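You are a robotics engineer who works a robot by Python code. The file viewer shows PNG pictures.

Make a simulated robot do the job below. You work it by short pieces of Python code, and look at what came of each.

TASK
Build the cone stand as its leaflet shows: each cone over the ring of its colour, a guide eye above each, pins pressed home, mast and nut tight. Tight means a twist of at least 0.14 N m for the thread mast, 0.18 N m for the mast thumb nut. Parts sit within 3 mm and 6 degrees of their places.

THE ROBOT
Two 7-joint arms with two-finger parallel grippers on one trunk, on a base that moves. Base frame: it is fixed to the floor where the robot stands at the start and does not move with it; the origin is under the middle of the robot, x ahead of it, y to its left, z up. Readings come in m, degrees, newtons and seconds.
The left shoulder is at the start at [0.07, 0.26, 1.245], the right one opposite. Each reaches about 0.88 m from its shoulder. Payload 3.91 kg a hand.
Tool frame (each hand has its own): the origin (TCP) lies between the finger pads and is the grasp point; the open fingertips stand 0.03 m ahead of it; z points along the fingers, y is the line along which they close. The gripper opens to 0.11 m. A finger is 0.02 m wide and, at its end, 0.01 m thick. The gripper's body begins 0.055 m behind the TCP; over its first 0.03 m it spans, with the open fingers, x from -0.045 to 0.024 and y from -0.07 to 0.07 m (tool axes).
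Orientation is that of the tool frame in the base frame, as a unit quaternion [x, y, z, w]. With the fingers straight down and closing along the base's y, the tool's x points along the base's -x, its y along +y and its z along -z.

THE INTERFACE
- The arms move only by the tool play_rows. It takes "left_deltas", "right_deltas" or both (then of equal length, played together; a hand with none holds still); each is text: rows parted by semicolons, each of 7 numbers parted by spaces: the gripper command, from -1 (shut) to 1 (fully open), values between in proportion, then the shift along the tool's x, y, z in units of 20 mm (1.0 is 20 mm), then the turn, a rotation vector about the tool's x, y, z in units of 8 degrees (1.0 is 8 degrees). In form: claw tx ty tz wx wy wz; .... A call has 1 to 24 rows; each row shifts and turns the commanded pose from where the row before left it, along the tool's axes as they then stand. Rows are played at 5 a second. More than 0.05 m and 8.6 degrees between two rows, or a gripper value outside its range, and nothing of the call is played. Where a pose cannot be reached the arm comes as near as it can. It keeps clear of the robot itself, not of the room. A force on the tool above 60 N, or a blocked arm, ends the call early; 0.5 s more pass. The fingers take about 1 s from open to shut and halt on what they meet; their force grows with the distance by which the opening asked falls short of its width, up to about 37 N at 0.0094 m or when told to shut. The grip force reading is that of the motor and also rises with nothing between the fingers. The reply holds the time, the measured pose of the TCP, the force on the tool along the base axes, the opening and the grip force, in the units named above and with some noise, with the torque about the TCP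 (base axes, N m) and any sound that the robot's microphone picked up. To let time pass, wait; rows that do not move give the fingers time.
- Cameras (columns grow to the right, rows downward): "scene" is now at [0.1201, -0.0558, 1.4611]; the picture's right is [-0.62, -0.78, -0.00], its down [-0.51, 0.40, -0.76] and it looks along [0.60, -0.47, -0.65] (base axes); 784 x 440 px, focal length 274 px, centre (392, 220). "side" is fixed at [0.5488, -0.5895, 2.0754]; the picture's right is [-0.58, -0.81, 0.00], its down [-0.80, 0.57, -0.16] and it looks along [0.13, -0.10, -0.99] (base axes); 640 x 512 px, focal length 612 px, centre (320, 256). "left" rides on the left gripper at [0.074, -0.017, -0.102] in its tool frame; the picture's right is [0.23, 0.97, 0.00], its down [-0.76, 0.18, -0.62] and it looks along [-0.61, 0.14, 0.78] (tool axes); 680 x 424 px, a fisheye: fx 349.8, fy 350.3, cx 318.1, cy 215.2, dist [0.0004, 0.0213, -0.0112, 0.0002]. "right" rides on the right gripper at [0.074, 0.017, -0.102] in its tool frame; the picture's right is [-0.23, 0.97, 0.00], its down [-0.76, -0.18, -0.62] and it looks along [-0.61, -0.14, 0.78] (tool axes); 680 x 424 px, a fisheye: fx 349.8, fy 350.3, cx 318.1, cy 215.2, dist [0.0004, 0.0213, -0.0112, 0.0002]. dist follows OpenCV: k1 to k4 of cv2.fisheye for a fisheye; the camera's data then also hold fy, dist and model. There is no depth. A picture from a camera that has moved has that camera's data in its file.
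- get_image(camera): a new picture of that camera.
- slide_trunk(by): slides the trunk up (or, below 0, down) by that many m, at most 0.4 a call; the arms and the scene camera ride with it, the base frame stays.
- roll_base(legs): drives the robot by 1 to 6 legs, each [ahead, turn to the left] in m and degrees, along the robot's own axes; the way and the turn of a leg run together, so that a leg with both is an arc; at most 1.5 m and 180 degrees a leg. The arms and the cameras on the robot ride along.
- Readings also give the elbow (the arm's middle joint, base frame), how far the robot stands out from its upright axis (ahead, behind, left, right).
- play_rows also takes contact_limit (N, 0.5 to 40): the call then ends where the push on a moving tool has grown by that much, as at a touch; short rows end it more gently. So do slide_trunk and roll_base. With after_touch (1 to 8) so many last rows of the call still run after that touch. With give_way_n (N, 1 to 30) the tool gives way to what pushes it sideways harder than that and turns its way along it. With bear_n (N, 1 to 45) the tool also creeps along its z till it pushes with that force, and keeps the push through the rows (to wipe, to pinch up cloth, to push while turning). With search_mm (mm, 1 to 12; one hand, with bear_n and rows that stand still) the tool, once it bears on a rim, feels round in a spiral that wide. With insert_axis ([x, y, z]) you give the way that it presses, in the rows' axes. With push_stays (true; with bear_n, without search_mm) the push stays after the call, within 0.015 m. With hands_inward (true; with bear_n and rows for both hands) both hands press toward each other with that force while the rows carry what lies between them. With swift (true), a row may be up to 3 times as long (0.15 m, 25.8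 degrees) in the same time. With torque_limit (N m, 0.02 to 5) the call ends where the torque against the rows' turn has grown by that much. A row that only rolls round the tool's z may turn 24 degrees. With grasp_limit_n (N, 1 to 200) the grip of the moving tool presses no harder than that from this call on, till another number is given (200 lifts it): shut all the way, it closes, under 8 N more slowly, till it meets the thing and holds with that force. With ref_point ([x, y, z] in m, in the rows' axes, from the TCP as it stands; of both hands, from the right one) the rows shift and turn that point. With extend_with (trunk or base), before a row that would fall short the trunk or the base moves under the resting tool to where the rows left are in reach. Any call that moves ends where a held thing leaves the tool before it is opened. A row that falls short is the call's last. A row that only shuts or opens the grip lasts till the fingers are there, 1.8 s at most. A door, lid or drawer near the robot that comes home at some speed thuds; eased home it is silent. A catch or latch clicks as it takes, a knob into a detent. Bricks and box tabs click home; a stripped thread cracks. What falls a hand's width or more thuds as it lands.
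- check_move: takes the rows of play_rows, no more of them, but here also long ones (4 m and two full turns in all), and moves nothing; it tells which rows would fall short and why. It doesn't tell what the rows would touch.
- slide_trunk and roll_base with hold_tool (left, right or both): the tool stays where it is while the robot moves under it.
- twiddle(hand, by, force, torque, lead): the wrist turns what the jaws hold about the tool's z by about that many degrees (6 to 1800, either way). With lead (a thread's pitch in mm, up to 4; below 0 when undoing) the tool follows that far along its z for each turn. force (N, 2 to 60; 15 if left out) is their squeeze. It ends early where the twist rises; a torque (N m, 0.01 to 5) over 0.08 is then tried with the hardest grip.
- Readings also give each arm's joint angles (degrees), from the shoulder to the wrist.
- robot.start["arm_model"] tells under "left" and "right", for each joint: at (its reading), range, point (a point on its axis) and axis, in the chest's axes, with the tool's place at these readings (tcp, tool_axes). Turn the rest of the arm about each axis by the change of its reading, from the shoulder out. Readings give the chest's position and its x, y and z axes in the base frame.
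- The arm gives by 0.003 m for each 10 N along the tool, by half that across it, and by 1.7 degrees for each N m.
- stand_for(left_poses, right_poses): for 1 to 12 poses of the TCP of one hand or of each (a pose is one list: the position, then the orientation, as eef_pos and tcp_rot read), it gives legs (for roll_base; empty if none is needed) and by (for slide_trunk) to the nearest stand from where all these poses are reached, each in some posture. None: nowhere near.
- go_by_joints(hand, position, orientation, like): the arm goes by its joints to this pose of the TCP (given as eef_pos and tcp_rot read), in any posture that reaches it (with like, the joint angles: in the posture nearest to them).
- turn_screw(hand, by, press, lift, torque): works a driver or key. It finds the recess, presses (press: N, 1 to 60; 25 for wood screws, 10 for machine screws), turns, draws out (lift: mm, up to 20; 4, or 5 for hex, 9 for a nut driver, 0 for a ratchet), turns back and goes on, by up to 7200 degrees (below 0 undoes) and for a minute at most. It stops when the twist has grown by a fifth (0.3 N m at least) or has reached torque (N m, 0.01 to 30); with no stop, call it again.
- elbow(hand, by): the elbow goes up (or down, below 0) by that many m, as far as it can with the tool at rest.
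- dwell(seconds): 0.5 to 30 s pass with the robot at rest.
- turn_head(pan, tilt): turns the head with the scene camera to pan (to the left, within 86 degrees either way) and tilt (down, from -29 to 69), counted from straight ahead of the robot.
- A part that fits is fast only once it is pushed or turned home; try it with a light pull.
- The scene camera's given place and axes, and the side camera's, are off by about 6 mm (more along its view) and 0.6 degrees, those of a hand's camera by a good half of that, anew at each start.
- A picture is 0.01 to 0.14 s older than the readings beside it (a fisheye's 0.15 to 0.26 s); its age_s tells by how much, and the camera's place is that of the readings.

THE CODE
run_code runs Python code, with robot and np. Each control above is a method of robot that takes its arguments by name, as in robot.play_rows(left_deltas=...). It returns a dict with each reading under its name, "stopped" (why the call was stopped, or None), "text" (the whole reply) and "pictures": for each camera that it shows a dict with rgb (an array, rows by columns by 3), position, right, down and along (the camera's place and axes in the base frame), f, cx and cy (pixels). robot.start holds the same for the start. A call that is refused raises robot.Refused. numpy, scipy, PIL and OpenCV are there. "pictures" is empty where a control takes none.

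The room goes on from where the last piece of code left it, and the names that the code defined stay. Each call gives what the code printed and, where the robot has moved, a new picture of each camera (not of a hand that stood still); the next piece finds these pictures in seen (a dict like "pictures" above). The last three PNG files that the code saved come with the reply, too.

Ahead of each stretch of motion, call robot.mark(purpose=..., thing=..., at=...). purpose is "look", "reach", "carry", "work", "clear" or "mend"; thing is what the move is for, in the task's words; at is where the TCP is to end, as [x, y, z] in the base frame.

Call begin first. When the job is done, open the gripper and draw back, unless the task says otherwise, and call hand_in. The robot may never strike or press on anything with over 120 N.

Request:
begin()

```text
The code runs in /workdir/runs/start0.
time_s: 0.0
left_eef_pos: [0.4529, -0.0598, 1.2098]
left_tcp_rot: [0.0, 1.0, 0.001, 0.0]
left_wrist_force: [-0.3, 0.6, 0.5]
left_torque: [0.0, -0.02, 0.0]
left_opening: 0.11
left_grip_force: 0.1
left_joint angles: [143.1, -11.3, -121.6, 89.8, -44.0, 51.8, -161.8]
left_elbow: [0.3026, 0.1619, 1.5287]
right_eef_pos: [0.3164, -0.4439, 1.1912]
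right_tcp_rot: [0.0, 1.0, 0.0, 0.0]
right_wrist_force: [-0.3, 0.9, -0.3]
right_torque: [0.03, -0.01, 0.01]
right_opening: 0.1102
right_grip_force: 0.1
right_joint angles: [2.1, 129.8, 12.3, 133.2, -68.5, 37.1, 144.2]
right_elbow: [0.0909, -0.5484, 1.4922]
trunk travel left (down, up): [-0.755, 0.185]
robot x, y, heading: [-0.0015, 0.0006, 0.2]
stands out: [0.505, 0.284, 0.327, 0.63]
chest position: [0.0005, -0.0003, 1.2431]
chest axes: [[1.0, 0.0, -0.0001], [0.0, 1.0, 0.0003], [0.0001, -0.0003, 1.0]]
head pan, tilt: [-38.4, 40.4]
at 0 s; pictures: scene, right, left, side
```

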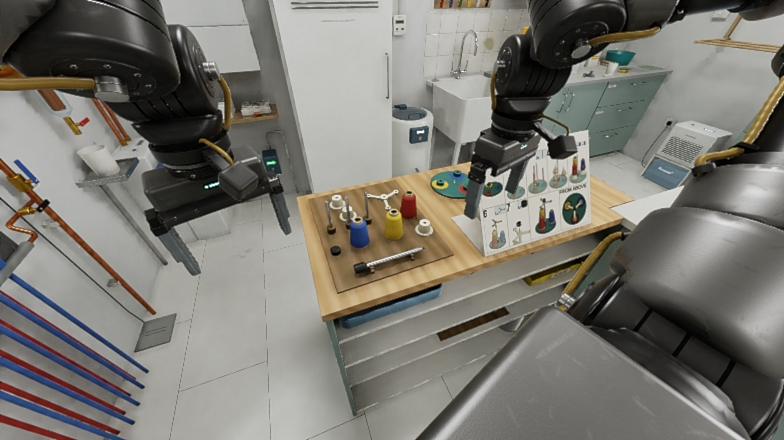

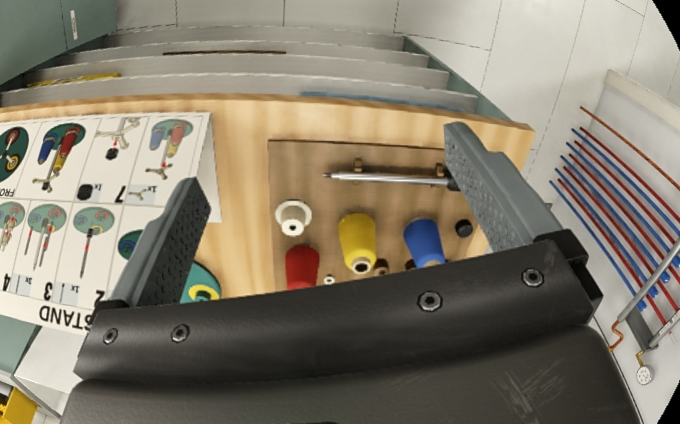

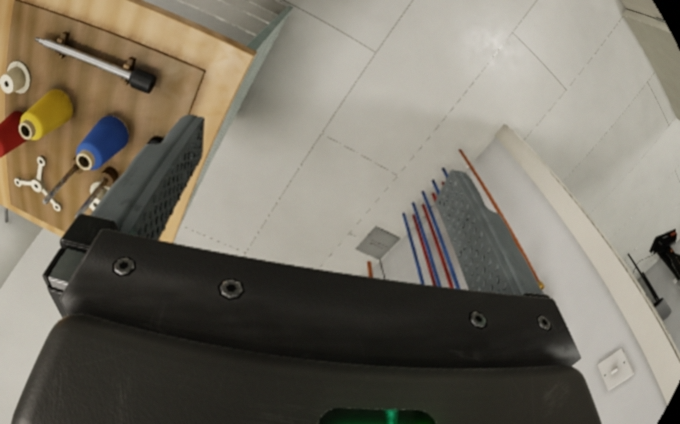

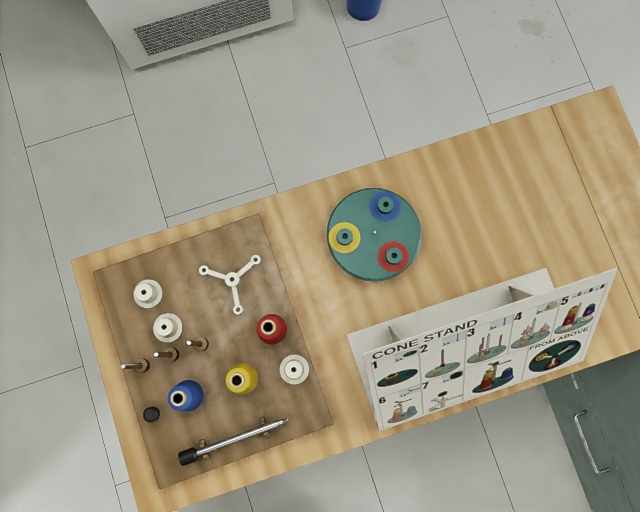

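```python
from PIL import Image
import cv2
print(robot.start.keys())
print(robot.start['arm_model'])
P=robot.start['pictures']
for k in P: print(k,{a:b for a,b in P[k].items() if a!='rgb'})
def crop(p,box,s,name):
    im=Image.fromarray(p['rgb'] if isinstance(p,dict) else p).crop(box)
    im=im.resize((int(im.width*s),int(im.height*s)),Image.LANCZOS); im.save(name)
crop(P['side'],(340,250,630,440),5,'a.png')
crop(P['scene'],(460,120,610,270),7,'b.png')
crop(P['side'],(90,200,340,500),4,'c.png')
```

```text
dict_keys(['stopped', 'text', 'time_s', 'left_eef_pos', 'left_tcp_rot', 'left_wrist_force', 'left_torque', 'left_opening', 'left_grip_force', 'left_joint angles', 'left_elbow', 'right_eef_pos', 'right_tcp_rot', 'right_wrist_force', 'right_torque', 'right_opening', 'right_grip_force', 'right_joint angles', 'right_elbow', 'trunk travel left (down, up)', 'robot x, y, heading', 'stands out', 'chest position', 'chest axes', 'head pan, tilt', 'pictures', 'arm_model'])
{'left': {'at': [143.1, -11.31, -121.6, 89.79, -43.98, 51.81, -161.83], 'range': [[-66.0, 170.0], [-23.0, 147.0], [-147.0, 147.0], [2.0, 144.0], [-84.0, 84.0], [-115.0, 115.0], [-172.0, 172.0]], 'point': [[0.0699, 0.1881, 0.0], [0.0699, 0.2605, 0.0], [0.1367, 0.2382, 0.089], [0.3025, 0.1605, 0.2829], [0.3952, -0.0395, 0.204], [0.4531, -0.0585, 0.156], [0.4531, -0.0585, 0.101]], 'axis': [[0.0, -1.0, 0.0003], [-0.7997, 0.0002, 0.6004], [-0.5887, 0.1958, -0.7842], [0.7428, 0.5138, -0.4293], [-0.5875, 0.1927, -0.7859], [0.3116, 0.9502, 0.0001], [0.0001, -0.0001, 1.0]], 'slides': [False, False, False, False, False, False, False], 'tcp': [0.4531, -0.0585, -0.034], 'tool_axes': [[-1.0, -0.0003, 0.0001], [-0.0003, 1.0, 0.0001], [-0.0001, 0.0001, -1.0]]}, 'right': {'at': [2.1, 129.81, 12.3, 133.16, -68.49, 37.09, 144.19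], 'range': [[-66.0, 170.0], [-23.0, 147.0], [-147.0, 147.0], [2.0, 144.0], [-84.0, 84.0], [-115.0, 115.0], [-172.0, 172.0]], 'point': [[0.0699, -0.1875, 0.0001], [0.0699, -0.2598, 0.0001], [0.0672, -0.347, 0.0728], [0.091, -0.5462, 0.2485], [0.2791, -0.4156, 0.1994], [0.317, -0.443, 0.1375], [0.317, -0.443, 0.0825]], 'axis': [[0.0, -1.0, 0.0003], [-0.9993, 0.0, -0.0367], [-0.0235, -0.768, 0.6401], [-0.2405, 0.6258, 0.742], [0.6467, -0.4668, 0.6033], [0.5853, 0.8108, -0.0001], [0.0002, -0.0002, -1.0]], 'slides': [False, False, False, False, False, False, False], 'tcp': [0.317, -0.4431, -0.0525], 'tool_axes': [[-1.0, 0.0002, -0.0002], [0.0002, 1.0, -0.0002], [0.0002, -0.0002, -1.0]]}}
scene {'position': array([ 0.1201, -0.0558,  1.4611]), 'right': array([-6.214e-01, -7.835e-01, -1.000e-04]), 'down': array([-0.5083,  0.4033, -0.7609]), 'along': array([ 0.5962, -0.4728, -0.6489]), 'f': 273.7, 'cx': 392.0, 'cy': 220.0, 'age_s': 0.036}
right {'position': array([ 0.2431, -0.4262,  1.2938]), 'right': array([2.258e-01, 9.742e-01, 7.000e-04]), 'down': array([ 0.7621, -0.1771,  0.6228]), 'along': array([ 0.6068, -0.1401, -0.7823]), 'f': 349.8, 'cx': 318.1, 'cy': 215.2, 'fy': 350.3, 'dist': array([ 0.0004,  0.0213, -0.0112,  0.0002]), 'model': 'fisheye', 'age_s': 0.249}
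left {'position': array([ 0.3792, -0.0755,  1.3118]), 'right': array([-0.2269,  0.9739,  0.001 ]), 'down': array([0.7615, 0.1767, 0.6236]), 'along': array([ 0.6072,  0.1423, -0.7817]), 'f': 349.8, 'cx': 318.1, 'cy': 215.2, 'fy': 350.3, 'dist': array([ 0.0004,  0.0213, -0.0112,  0.0002]), 'model': 'fisheye', 'age_s': 0.232}
side {'position': array([ 0.5488, -0.5895,  2.0754]), 'right': array([-0.5824, -0.8129,  0.    ]), 'down': array([-0.8019,  0.5745, -0.1637]), 'along': array([ 0.1331, -0.0953, -0.9865]), 'f': 612.5, 'cx': 320.0, 'cy': 256.0, 'age_s': 0.053}
at 0 s; pictures: a.png, b.png, c.png
```

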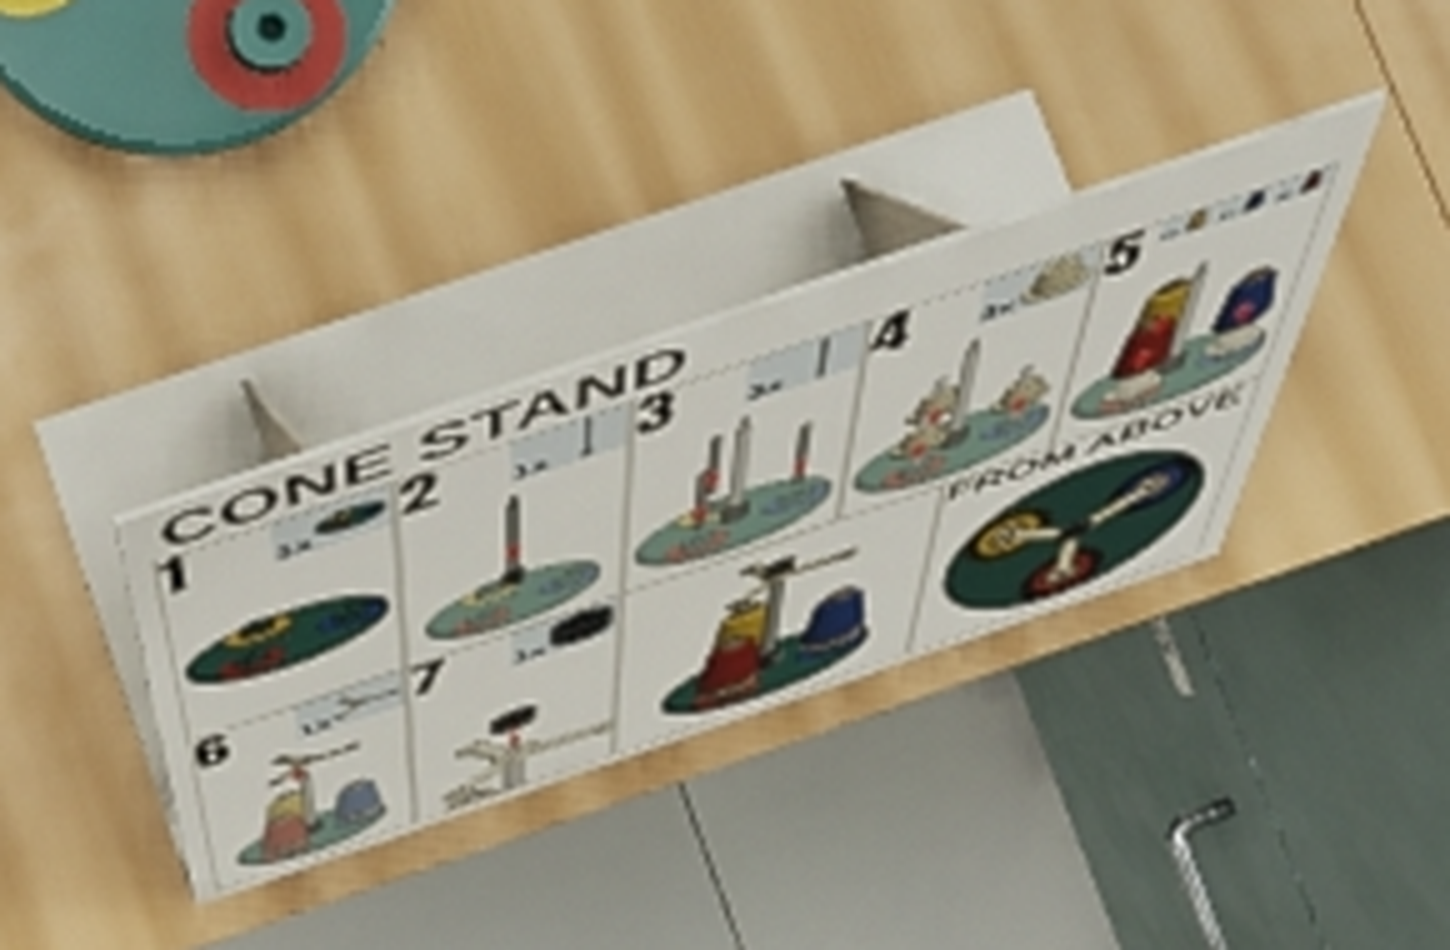

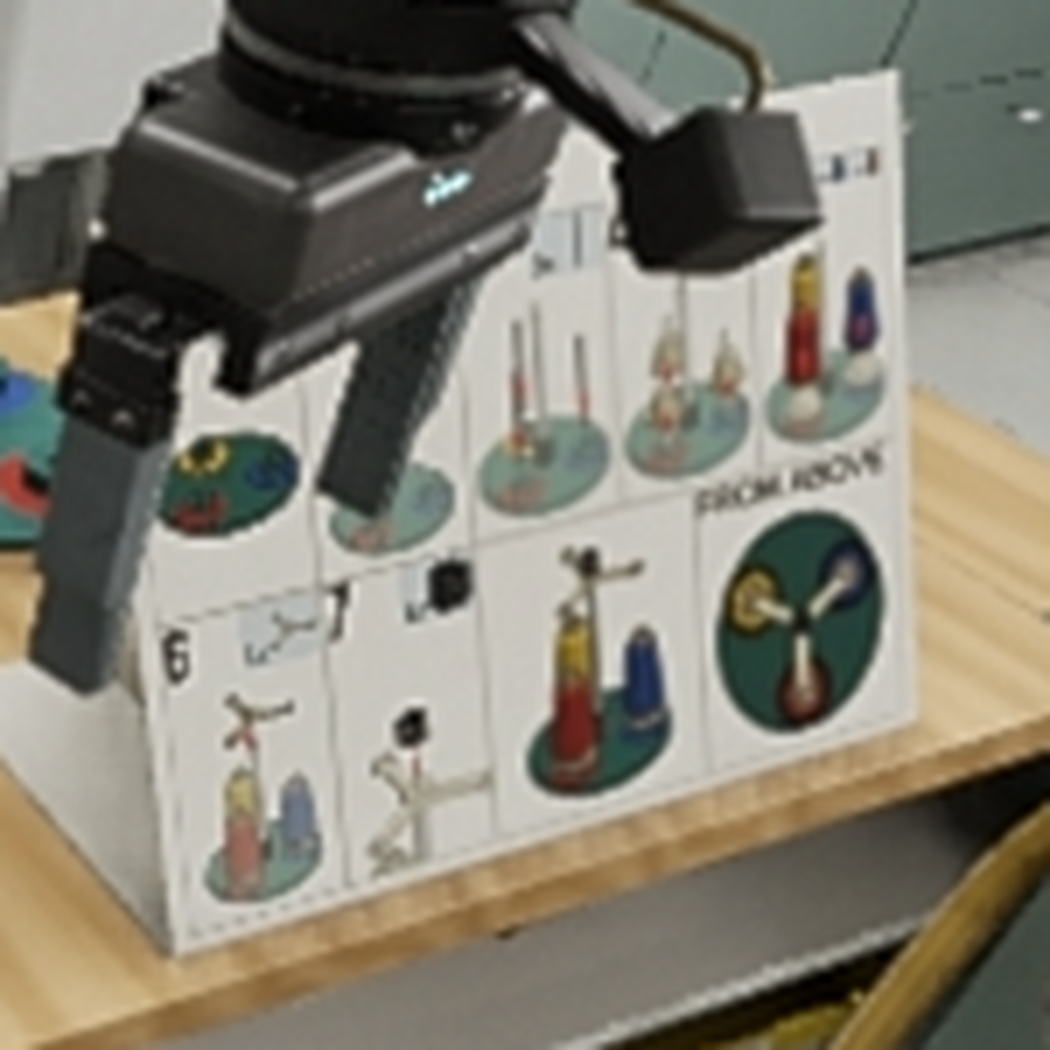

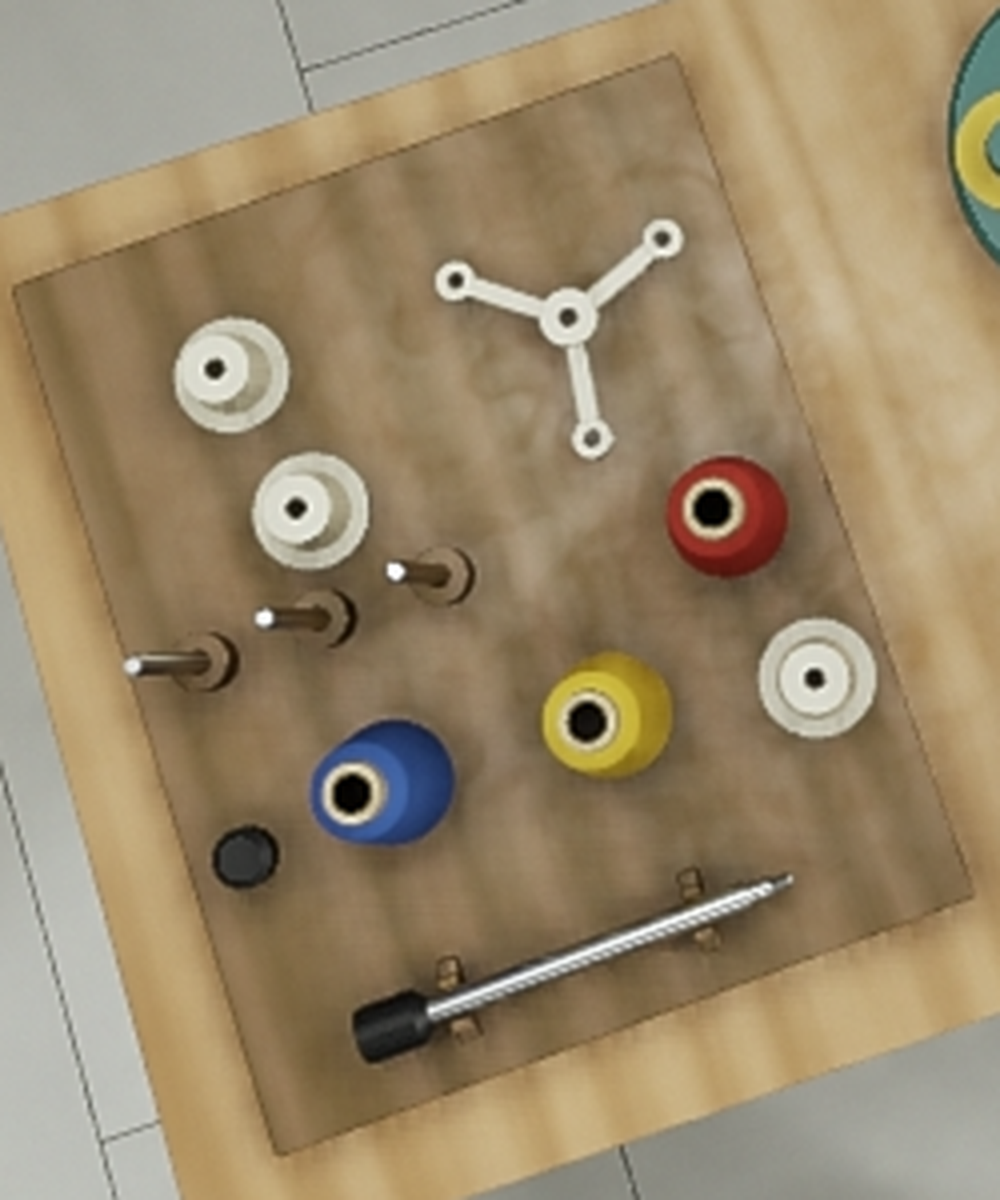

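```python
def avg(cam,n=8):
    ims=[]
    for i in range(n):
        r=robot.get_image(camera=cam); p=r['pictures'][cam]; ims.append(p['rgb'].astype(float))
    q=dict(p); q['rgb']=np.clip(np.mean(ims,0),0,255).astype(np.uint8); return q
S0={c:avg(c,4) for c in ['scene','side','left','right']}
im=Image.fromarray(S0['right']['rgb']).crop((0,90,240,340)).rotate(180); im=im.resize((1200,1250),Image.LANCZOS); im.save('a.png')
crop(S0['right'],(250,120,500,310),5,'b.png')
crop(S0['scene'],(295,160,505,310),7,'c.png')
r=robot.get_image(camera='side'); print(r['text'])
```

```text
taken
at 0 s; pictures: a.png, b.png, c.png
```

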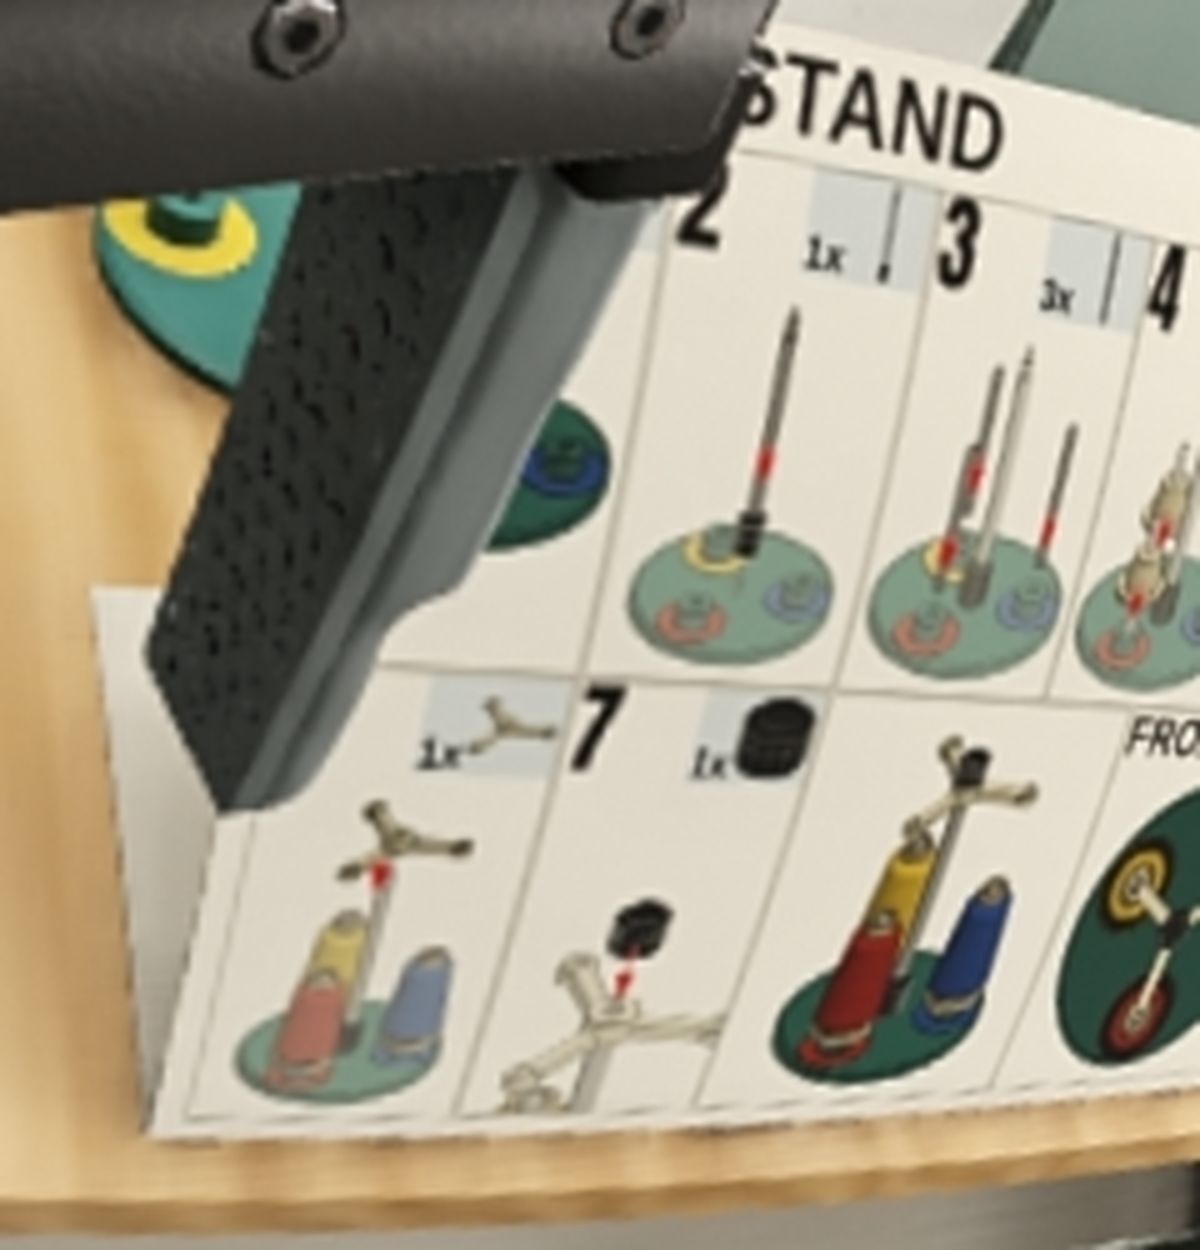

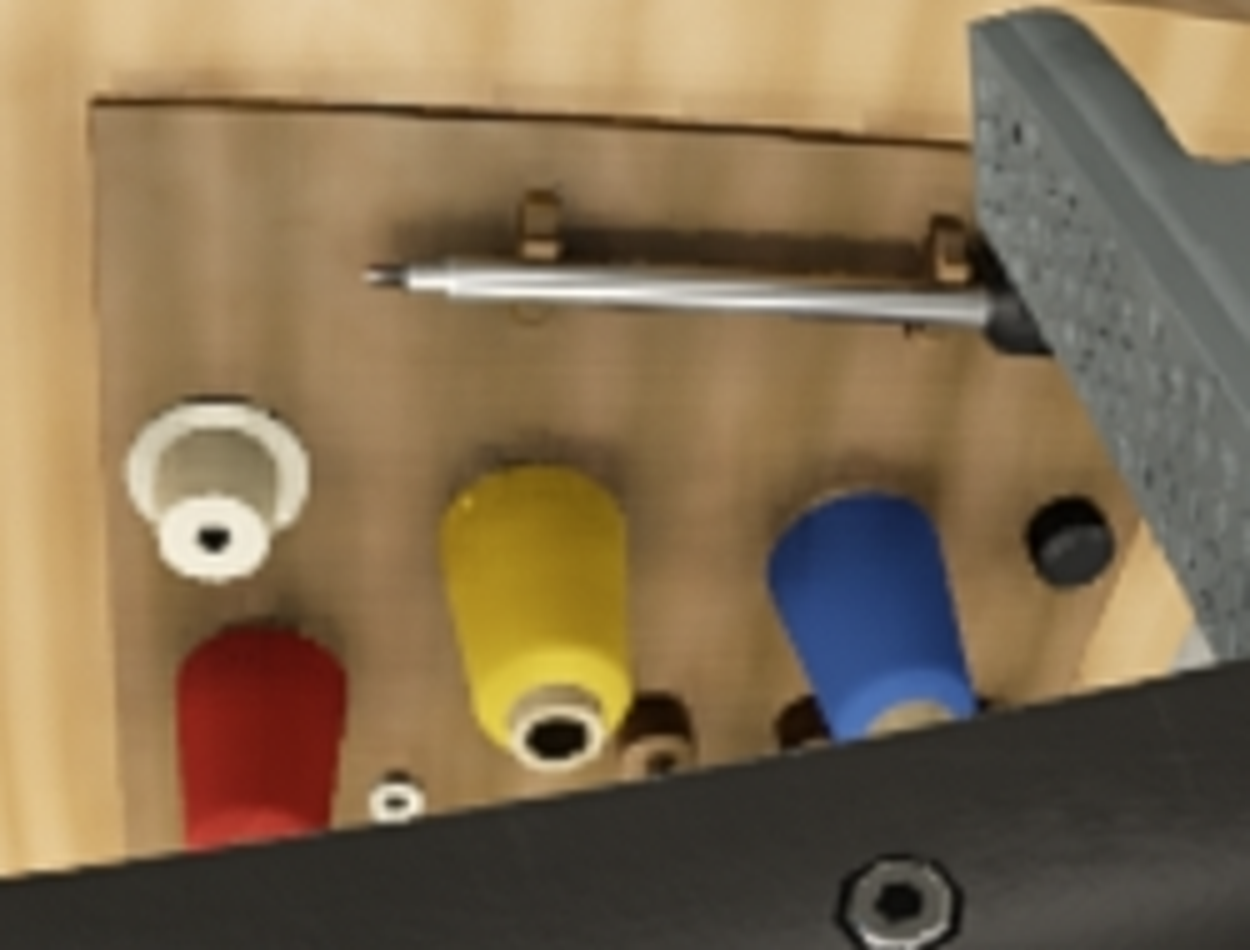

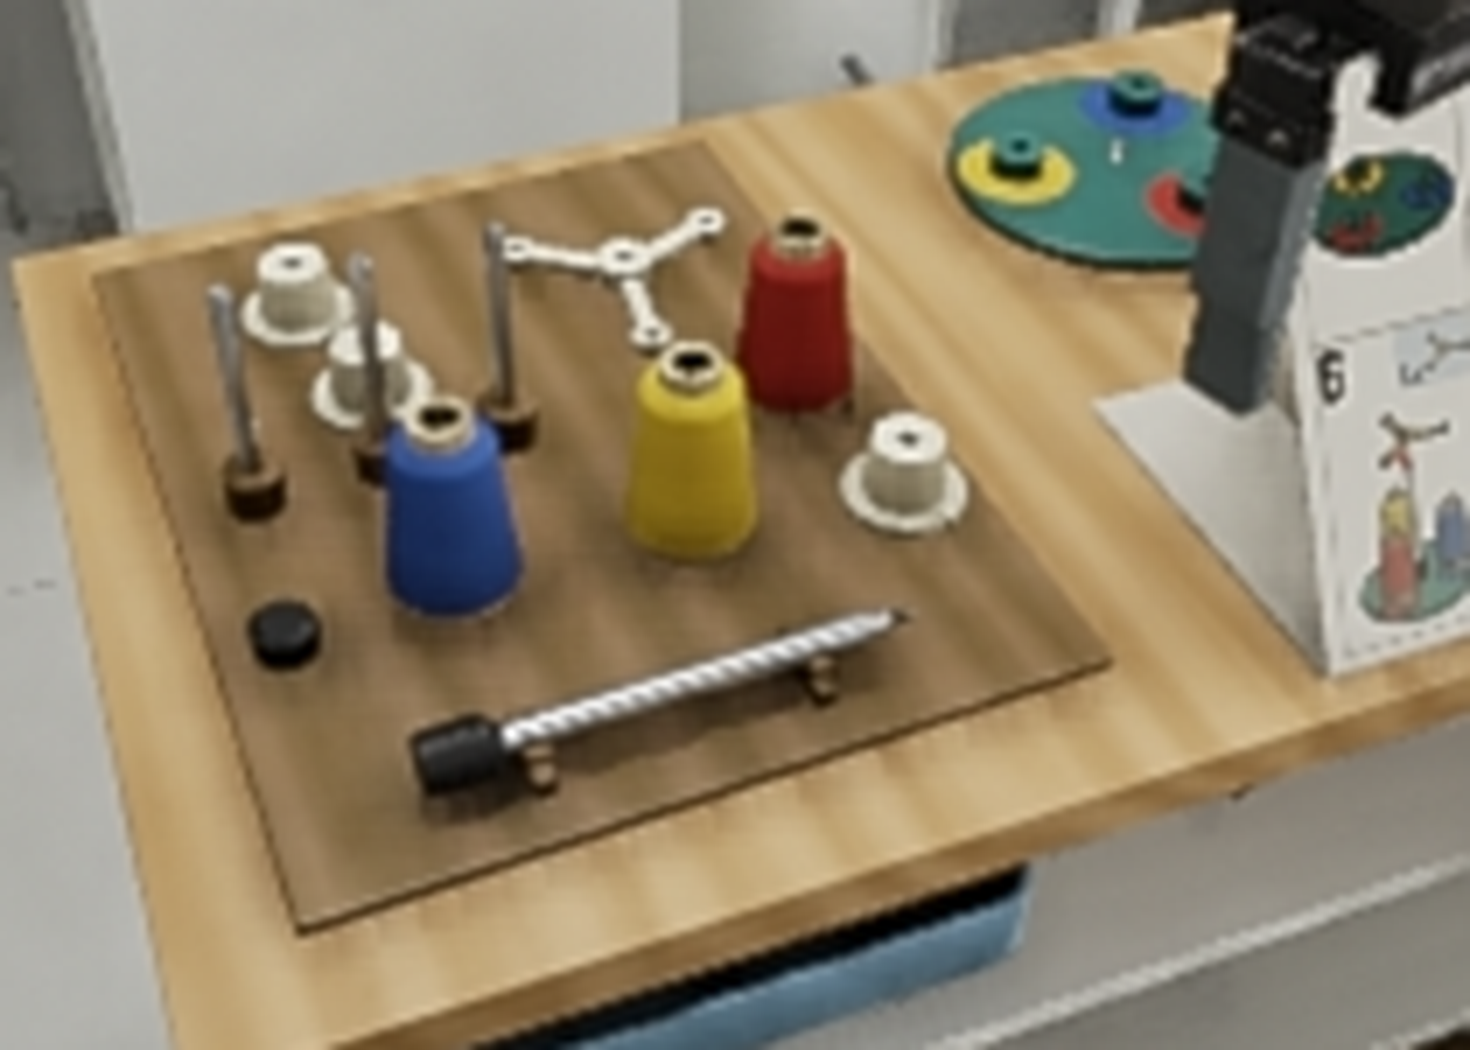

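```python
from scipy.spatial.transform import Rotation as Rot
from scipy.optimize import least_squares
np.set_printoptions(precision=4,suppress=True,linewidth=150)
def camR(p):
    M=np.array([p['right'],p['down'],p['along']],float).T
    U,_,V=np.linalg.svd(M); return U@V
def ray(p,u,v):
    if p.get('model')=='fisheye':
        x=(u-p['cx'])/p['f']; y=(v-p['cy'])/p['fy']; td=np.hypot(x,y); k=p['dist']; t=td
        for i in range(20):
            t=t-(t*(1+k[0]*t**2+k[1]*t**4+k[2]*t**6+k[3]*t**8)-td)/(1+3*k[0]*t**2+5*k[1]*t**4+7*k[2]*t**6+9*k[3]*t**8)
        d=np.array([x/td*np.sin(t),y/td*np.sin(t),np.cos(t)]) if td>1e-9 else np.array([0,0,1.])
    else:
        d=np.array([(u-p['cx'])/p['f'],(v-p['cy'])/p['f'],1.]); d/=np.linalg.norm(d)
    return np.array(p['position'],float),camR(p)@d
def proj(p,X):
    X=np.asarray(X,float); d=(X-p['position'])@camR(p)
    if p.get('model')=='fisheye':
        r=np.hypot(d[...,0],d[...,1]); t=np.arctan2(r,d[...,2]); k=p['dist']
        td=t*(1+k[0]*t**2+k[1]*t**4+k[2]*t**6+k[3]*t**8)
        return np.stack([p['cx']+p['f']*td*d[...,0]/r,p['cy']+p['fy']*td*d[...,1]/r],-1)
    return np.stack([p['cx']+p['f']*d[...,0]/d[...,2],p['cy']+p['f']*d[...,1]/d[...,2]],-1)
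def onz(p,u,v,z):
    o,d=ray(p,u,v); return o+d*(z-o[2])/d[2]
def tri(obs):
    A=np.zeros((3,3));b=np.zeros(3)
    for p,u,v in obs:
        o,d=ray(p,u,v); M=np.eye(3)-np.outer(d,d); A+=M;b+=M@o
    X=np.linalg.solve(A,b)
    return X,[np.round(proj(p,X)-(u,v),1) for p,u,v in obs]
sd=lambda x,y:(90+x/4,200+y/4)
sc=lambda x,y:(295+x/7,160+y/7)
rt=lambda x,y:(250+x/5,120+y/5)
F={'m1':dict(side=sd(14,288),scene=sc(92,275)),
'm2':dict(side=sd(678,55),scene=sc(706,143)),
'm3':dict(side=sd(973,896),scene=sc(1110,658),right=rt(91,103)),
'm4':dict(side=sd(279,1158),scene=sc(299,928)),
'h1':dict(side=sd(215,369),scene=sc(292,262)),
'h3':dict(side=sd(815,679),scene=sc(909,438),right=rt(214,538)),
'red':dict(side=sd(712,508),scene=sc(799,230)),
'yel':dict(side=sd(586,721),scene=sc(692,361),right=rt(556,736)),
'blu':dict(side=sd(352,793),scene=sc(439,416)),
'p1':dict(side=sd(133,666),scene=sc(220,291)),
'p2':dict(side=sd(263,618),scene=sc(360,260)),
'p3':dict(side=sd(395,571),scene=sc(495,229)),
'g0':dict(side=sd(568,317),scene=sc(623,257)),
'g1':dict(side=sd(456,280),scene=sc(517,247)),
'g2':dict(side=sd(662,239),scene=sc(706,220)),
'g3':dict(side=sd(592,438),scene=sc(651,333),right=rt(396,803)),
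'nut':dict(side=sd(243,858),scene=sc(284,624),right=rt(1074,551)),
'tip':dict(side=sd(793,879),scene=sc(908,613),right=rt(364,274)),
}
for k,f in F.items():
    print(k,*tri([(S0[c],*uv) for c,uv in f.items()]))
crop(S0['side'],(315,175,435,295),9,'a.png')
crop(S0['left'],(0,0,230,250),5,'b.png')
crop(S0['scene'],(425,160,505,210),16,'c.png')
```

```text
m1 [ 0.9484 -0.3205  0.8672] [array([-0.2,  0. ]), array([0.1, 0. ])]
m2 [ 0.8544 -0.6577  0.8626] [array([0.2, 0. ]), array([-0.1, -0. ])]
m3 [ 0.4335 -0.5375  0.866 ] [array([-0.2, -0.7]), array([ 0.9, -0.1]), array([ 1.6, -0.2])]
m4 [ 0.5259 -0.2024  0.8701] [array([-0.3, -0. ]), array([0.2, 0. ])]
h1 [ 0.8466 -0.3866  0.9036] [array([0.1, 0. ]), array([-0., -0.])]
h3 [ 0.56   -0.5364  0.9028] [array([-0.1, -0.3]), array([ 0.3, -0.2]), array([ 0.8, -0.5])]
red [ 0.6482 -0.5446  0.9624] [array([-0.2, -0. ]), array([0.1, 0. ])]
yel [ 0.6032 -0.4465  0.9633] [array([ 0.4, -0.4]), array([0.2, 0. ]), array([1. , 0.1])]
blu [ 0.6376 -0.3438  0.9648] [array([-0.1, -0. ]), array([0., 0.])]
p1 [ 0.736  -0.302   0.9892] [array([ 0.4, -0. ]), array([-0.2, -0. ])]
p2 [ 0.7204 -0.3592  0.9881] [array([0.4, 0. ]), array([-0.2, -0. ])]
p3 [ 0.704  -0.4172  0.9878] [array([0.2, 0. ]), array([-0.1, -0. ])]
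g0 [ 0.7733 -0.5372  0.8806] [array([-0.2, -0. ]), array([0.1, 0. ])]
g1 [ 0.8213 -0.5027  0.8756] [array([0.1, 0. ]), array([-0.1, -0. ])]
g2 [ 0.7792 -0.597   0.8751] [array([-0., -0.]), array([0., 0.])]
g3 [ 0.7182 -0.5137  0.8765] [array([ 0.1, -0.4]), array([ 0.3, -0.2]), array([ 0.9, -0.4])]
nut [ 0.6495 -0.2684  0.8827] [array([ 0.4, -0.5]), array([0.3, 0.3]), array([0.9, 0.5])]
tip [ 0.4914 -0.4743  0.8869] [array([-0.2, -0.9]), array([ 0.9, -0.1]), array([ 1.9, -0.4])]
at 0 s; pictures: a.png, b.png, c.png
```

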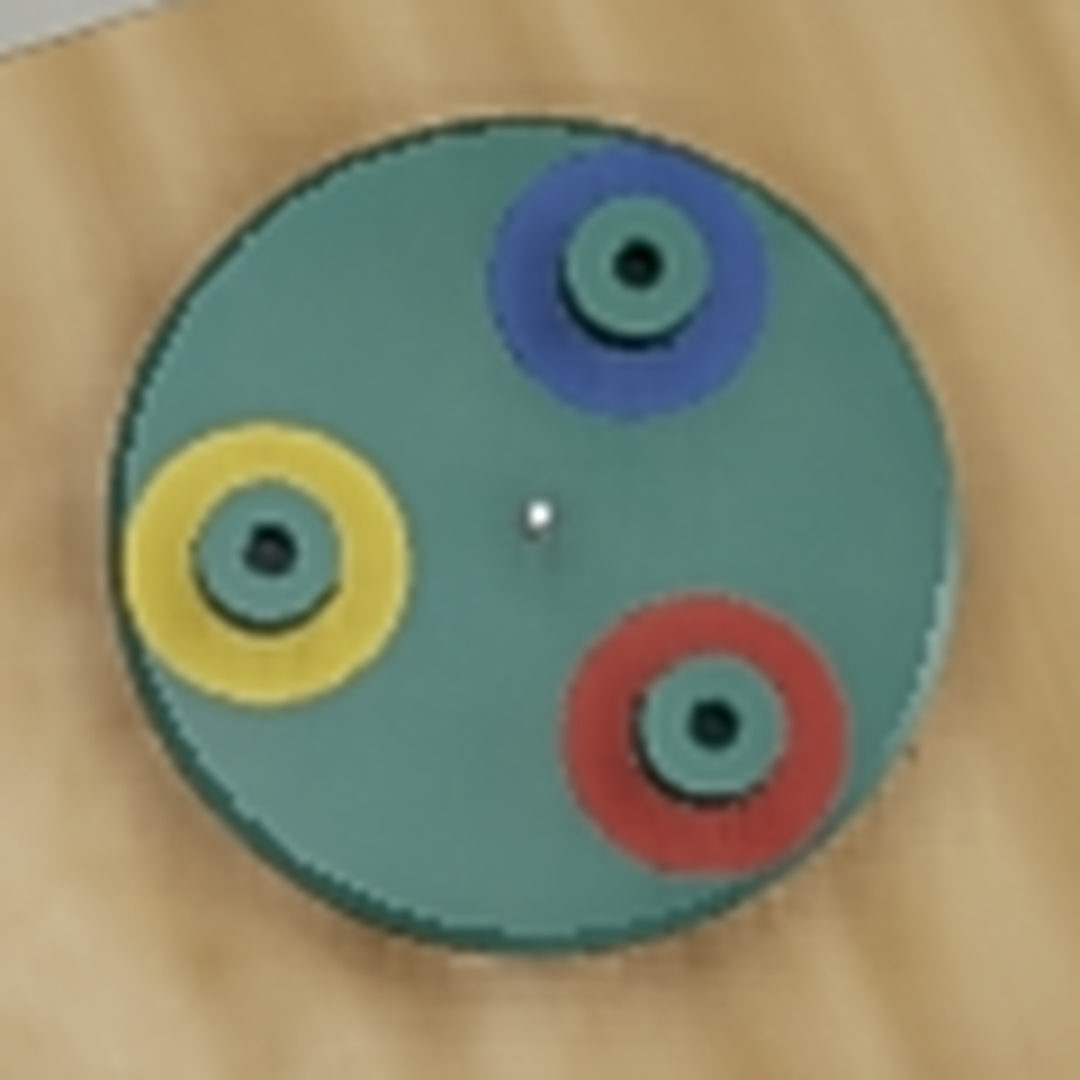

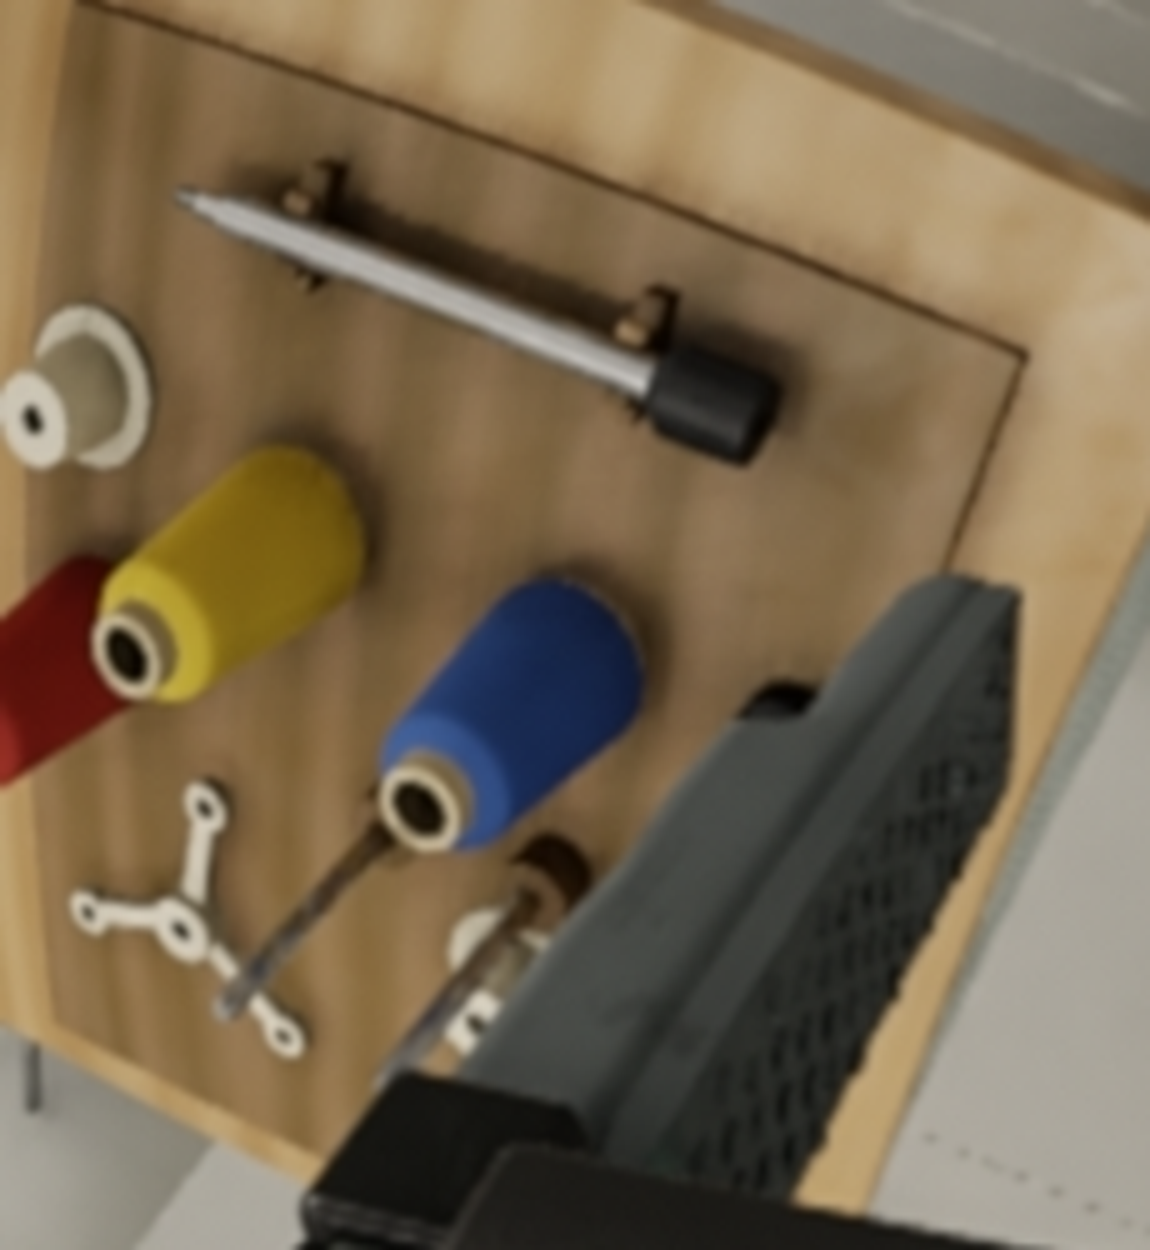

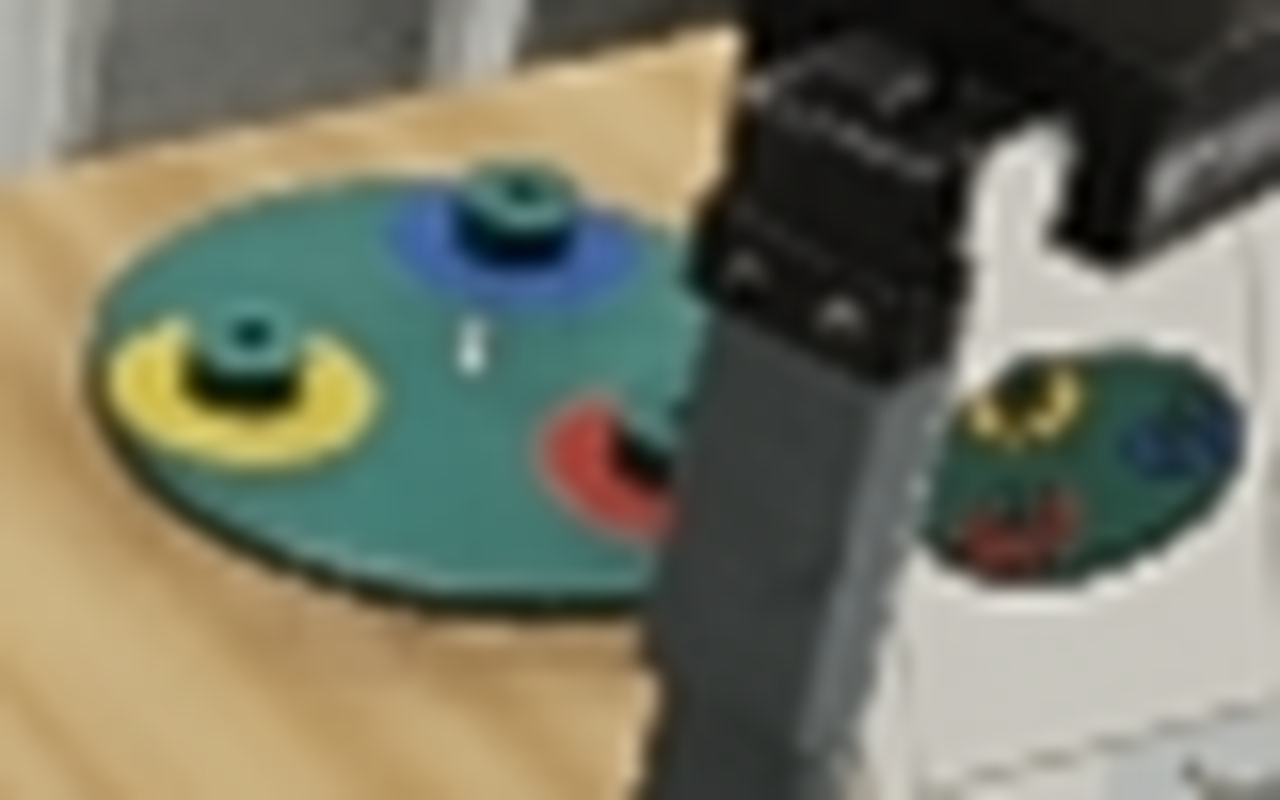

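```python
lf=lambda x,y:(x/5,y/5)
sb=lambda x,y:(315+x/9,175+y/9)
cb=lambda x,y:(425+x/16,160+y/16)
sl=lambda x,y:(340+x/5,250+y/5)
cl=lambda x,y:(460+x/7,120+y/7)
F['m4']['left']=lf(1025,356); F['h3']['left']=lf(33,419); F['yel']['left']=lf(127,655); F['blu']['left']=lf(421,806)
F['g0']['left']=lf(180,930);F['g1']['left']=lf(283,1036);F['g2']['left']=lf(88,912);F['g3']['left']=lf(204,806);F['tip']['left']=lf(177,195);F['p3']['left']=lf(226,1010)
F['sy']=dict(side=sb(270,550),scene=cb(251,333))
F['sb']=dict(side=sb(638,265),scene=cb(519,190))
F['stud']=dict(side=sb(539,514),scene=cb(473,320))
F['L_tr']=dict(side=sl(1386,93),scene=cl(897,70))
F['L_bl']=dict(side=sl(199,904),scene=cl(175,955))
F['L_br']=dict(side=sl(1217,553),scene=cl(917,724))
def corr(p,x):
    q=dict(p); R=Rot.from_rotvec(x[3:6]).as_matrix()
    q['position']=p['position']+x[:3]
    for k in ['right','down','along']: q[k]=R@p[k]
    return q
cams=['side','scene','left','right']; keys=list(F)
X0=np.array([tri([(S0[c],*uv) for c,uv in F[k].items()])[0] for k in keys])
def res(x):
    C={c:corr(S0[c],x[6*i:6*i+6]) for i,c in enumerate(cams)}
    X=dict(zip(keys,x[24:].reshape(-1,3))); r=[]
    for k in keys:
        for c,uv in F[k].items(): r+=list((proj(C[c],X[k])-uv)/0.3)
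    for i,c in enumerate(cams):
        s=1 if i<2 else .55
        r+=list(x[6*i:6*i+3]/(.004*s))+list(x[6*i+3:6*i+6]/(np.radians(.4)*s))
    for g in [['m1','m2','m3','m4'],['h1','h3'],['red','yel','blu'],['p1','p2','p3'],['g1','g2','g3'],['sy','sb']]:
        z=np.array([X[k][2] for k in g]); r+=list((z-z.mean())/.0003)
    return np.array(r)
s=least_squares(res,np.r_[np.zeros(24),X0.ravel()],x_scale=.001)
print(s.cost,s.x[:24].reshape(4,6))
M0=dict(zip(keys,s.x[24:].reshape(-1,3)))
C0={c:corr(S0[c],s.x[6*i:6*i+6]) for i,c in enumerate(cams)}
for k in keys: print(k,M0[k])
sdc=C0['side']; zt=M0['m1'][2]
print('sr',onz(sdc,*sb(713,724),M0['sy'][2]))
for n,uv in dict(tl=(71,259),tr=(612,86),bl=(145,512),b2=(640,352)).items(): print(n,onz(sdc,*uv,zt-.003))
print('Ltl',onz(sdc,*sl(113,516),M0['L_tr'][2]),'foot',onz(sdc,*sl(35,424),zt),onz(sdc,*sl(1031,90),zt))
print('mast foot',onz(sdc,*sd(360,1038),M0['tip'][2]),onz(sdc,*sd(428,1014),M0['tip'][2]))
print('base',[onz(sdc,*sb(*uv),zt+.005) for uv in [(108,540),(962,540),(535,116),(535,957)]])
```

```text
18.138160076967875 [[-0.0005  0.0001  0.0005 -0.0017 -0.003   0.0007]
 [-0.0049  0.0039 -0.0016 -0.0046  0.0002  0.0039]
 [ 0.0006 -0.0021  0.0021 -0.0043 -0.0032  0.0013]
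 [ 0.001   0.001  -0.0018  0.0034  0.0031 -0.0024]]
m1 [ 0.9546 -0.3202  0.8588]
m2 [ 0.8591 -0.6596  0.8588]
m3 [ 0.4348 -0.5389  0.8589]
m4 [ 0.5285 -0.2014  0.8589]
h1 [ 0.8517 -0.3868  0.8964]
h3 [ 0.5625 -0.5374  0.8965]
red [ 0.6514 -0.5464  0.9575]
yel [ 0.6059 -0.4469  0.9576]
blu [ 0.6406 -0.344   0.9575]
p1 [ 0.7403 -0.3012  0.9819]
p2 [ 0.7244 -0.3591  0.9819]
p3 [ 0.7081 -0.4175  0.9819]
g0 [ 0.7772 -0.539   0.8755]
g1 [ 0.8262 -0.5038  0.8696]
g2 [ 0.7837 -0.5989  0.8696]
g3 [ 0.7218 -0.5148  0.8696]
nut [ 0.6525 -0.2672  0.8758]
tip [ 0.4932 -0.4752  0.8809]
sy [ 0.7166 -0.7703  0.8839]
sb [ 0.7215 -0.8747  0.8839]
stud [ 0.6894 -0.8238  0.8802]
L_tr [ 0.3916 -1.0517  1.1225]
L_bl [ 0.3723 -0.6043  0.8592]
L_br [ 0.2466 -1.0082  0.8578]
sr [ 0.6286 -0.8264  0.8839]
tl [ 1.0043 -0.2969  0.8558]
tr [ 0.6539 -1.4254  0.8558]
bl [ 0.5105 -0.1558  0.8558]
b2 [ 0.1946 -1.11    0.8558]
Ltl [ 0.5186 -0.6482  1.1225] foot [ 0.5572 -0.6607  0.8588] [ 0.4322 -1.0643  0.8588]
mast foot [ 0.5515 -0.2686  0.8809] [ 0.5419 -0.3005  0.8809]
base [array([ 0.7424, -0.7451,  0.8638]), array([ 0.631 , -0.9009,  0.8638]), array([ 0.7658, -0.8814,  0.8638]), array([ 0.6109, -0.767 ,  0.8638])]
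at 0 s; pictures: none, as the robot has not moved
```

```python
a=np.arctan2(*(M0['m1']-M0['m4']+M0['m2']-M0['m3'])[1::-1]); print(np.degrees(a))
U=np.array([np.cos(a),np.sin(a),0]);V=np.array([-np.sin(a),np.cos(a),0]);Z=np.array([0,0,1.])
T=np.array([U,V,Z]); tab=lambda X:T@np.asarray(X); untab=lambda X:T.T@np.asarray(X,float)
M0['sr']=onz(sdc,*sb(713,724),M0['sy'][2]); M0['h2']=onz(sdc,*sd(296,508),M0['h1'][2]); M0['foot']=onz(sdc,*sd(360,1038),M0['tip'][2])
for k in M0: print(k,tab(M0[k]))
for n,uv in dict(f1=(135,68),f2=(293,22),bottle=(364,18)).items(): print(n,tab(onz(sdc,*uv,0)))
scc=C0['scene']
for n,uv in dict(leg=(355,415),wall1=(135,330),wall2=(60,420),pipe=(148,372),pipe2=(128,440),far=(165,262),leg2=(515,332)).items(): print(n,tab(onz(scc,*uv,0)))
print('corner',tab(onz(scc,322,316,zt-.003)))
def Rdown(yaw):
    # yaw: heading of the tool's -x (camera on the opposite side)
    return Rot.from_euler('z',yaw,degrees=True).as_matrix()@np.diag([-1.,1,-1])
def pose(p,R): return list(map(float,p))+list(map(float,Rot.from_matrix(R).as_quat()))
def at(k,z): return np.r_[M0[k][:2],z]
for yaw in [-15,-60]:
  ps=[pose(at('stud',1.1),Rdown(yaw)),pose(at('sb',0.92),Rdown(yaw)),pose(at('sb',1.1),Rdown(yaw)),pose(at('h1',0.9),Rdown(yaw)),pose(at('h3',0.9),Rdown(yaw)),pose(at('nut',0.89),Rdown(yaw)),pose(at('g0',0.89),Rdown(yaw))]
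  for kw in [dict(right_poses=ps),dict(left_poses=ps),dict(right_poses=ps[:3]),dict(right_poses=ps[:3],left_poses=ps[:3])]:
    r=robot.stand_for(**kw); print(yaw,{k:len(v) for k,v in kw.items()},r['text'] if r else r)
```

```text
-15.727369961280067
m1 [ 1.0056 -0.0494  0.8588]
m2 [ 1.0057 -0.402   0.8588]
m3 [ 0.5646 -0.4009  0.8589]
m4 [ 0.5633 -0.0506  0.8589]
h1 [ 0.9247 -0.1414  0.8964]
h3 [ 0.6871 -0.3648  0.8965]
red [ 0.7751 -0.3494  0.9575]
yel [ 0.7044 -0.2659  0.9576]
blu [ 0.7099 -0.1575  0.9575]
p1 [ 0.7943 -0.0893  0.9819]
p2 [ 0.7947 -0.1492  0.9819]
p3 [ 0.7947 -0.2099  0.9819]
g0 [ 0.8942 -0.3081  0.8755]
g1 [ 0.9318 -0.261   0.8696]
g2 [ 0.9167 -0.3641  0.8696]
g3 [ 0.8343 -0.2998  0.8696]
nut [ 0.7005 -0.0803  0.8758]
tip [ 0.6036 -0.3237  0.8809]
sy [ 0.8986 -0.5472  0.8839]
sb [ 0.9316 -0.6464  0.8839]
stud [ 0.8869 -0.6061  0.8802]
L_tr [ 0.662  -0.9062  1.1225]
L_bl [ 0.5222 -0.4808  0.8592]
L_br [ 0.5107 -0.9036  0.8578]
sr [ 0.8291 -0.6251  0.8839]
h2 [ 0.8475 -0.1583  0.8964]
foot [ 0.6036 -0.1091  0.8809]
f1 [ 1.8971 -0.1412  0.    ]
f2 [ 1.8731 -0.7403  0.    ]
bottle [ 1.7993 -0.9914  0.    ]
leg [ 0.5281 -0.0119  0.    ]
wall1 [1.379  1.0069 0.    ]
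wall2 [1.0064 1.1962 0.    ]
pipe [1.0929 0.8866 0.    ]
pipe2 [0.8079 0.8989 0.    ]
far [1.8929 0.9525 0.    ]
leg2 [ 0.5627 -0.947   0.    ]
corner [0.5151 0.     0.8558]
-15 {'right_poses': 7} legs: [[0.0, -78.7], [0.3824, 0.0], [0.0, 138.7]]
by: 0.0
-15 {'left_poses': 7} legs: [[0.0, -78.7], [0.3824, 0.0], [0.0, -11.3]]
by: 0.0
-15 {'right_poses': 3} legs: [[0.0, -80.5], [0.4562, 0.0], [0.0, 95.5]]
by: 0.0
-15 {'right_poses': 3, 'left_poses': 3} legs: None
by: None
-60 {'right_poses': 7} legs: [[0.0, -56.3], [0.2704, 0.0], [0.0, 86.3]]
by: 0.0
-60 {'left_poses': 7} legs: [[0.0, -78.7], [0.3824, 0.0], [0.0, -11.3]]
by: 0.0
-60 {'right_poses': 3} legs: [[0.0, -80.5], [0.4562, 0.0], [0.0, 95.5]]
by: 0.0
-60 {'right_poses': 3, 'left_poses': 3} legs: None
by: None
at 0 s; pictures: scene, side
```

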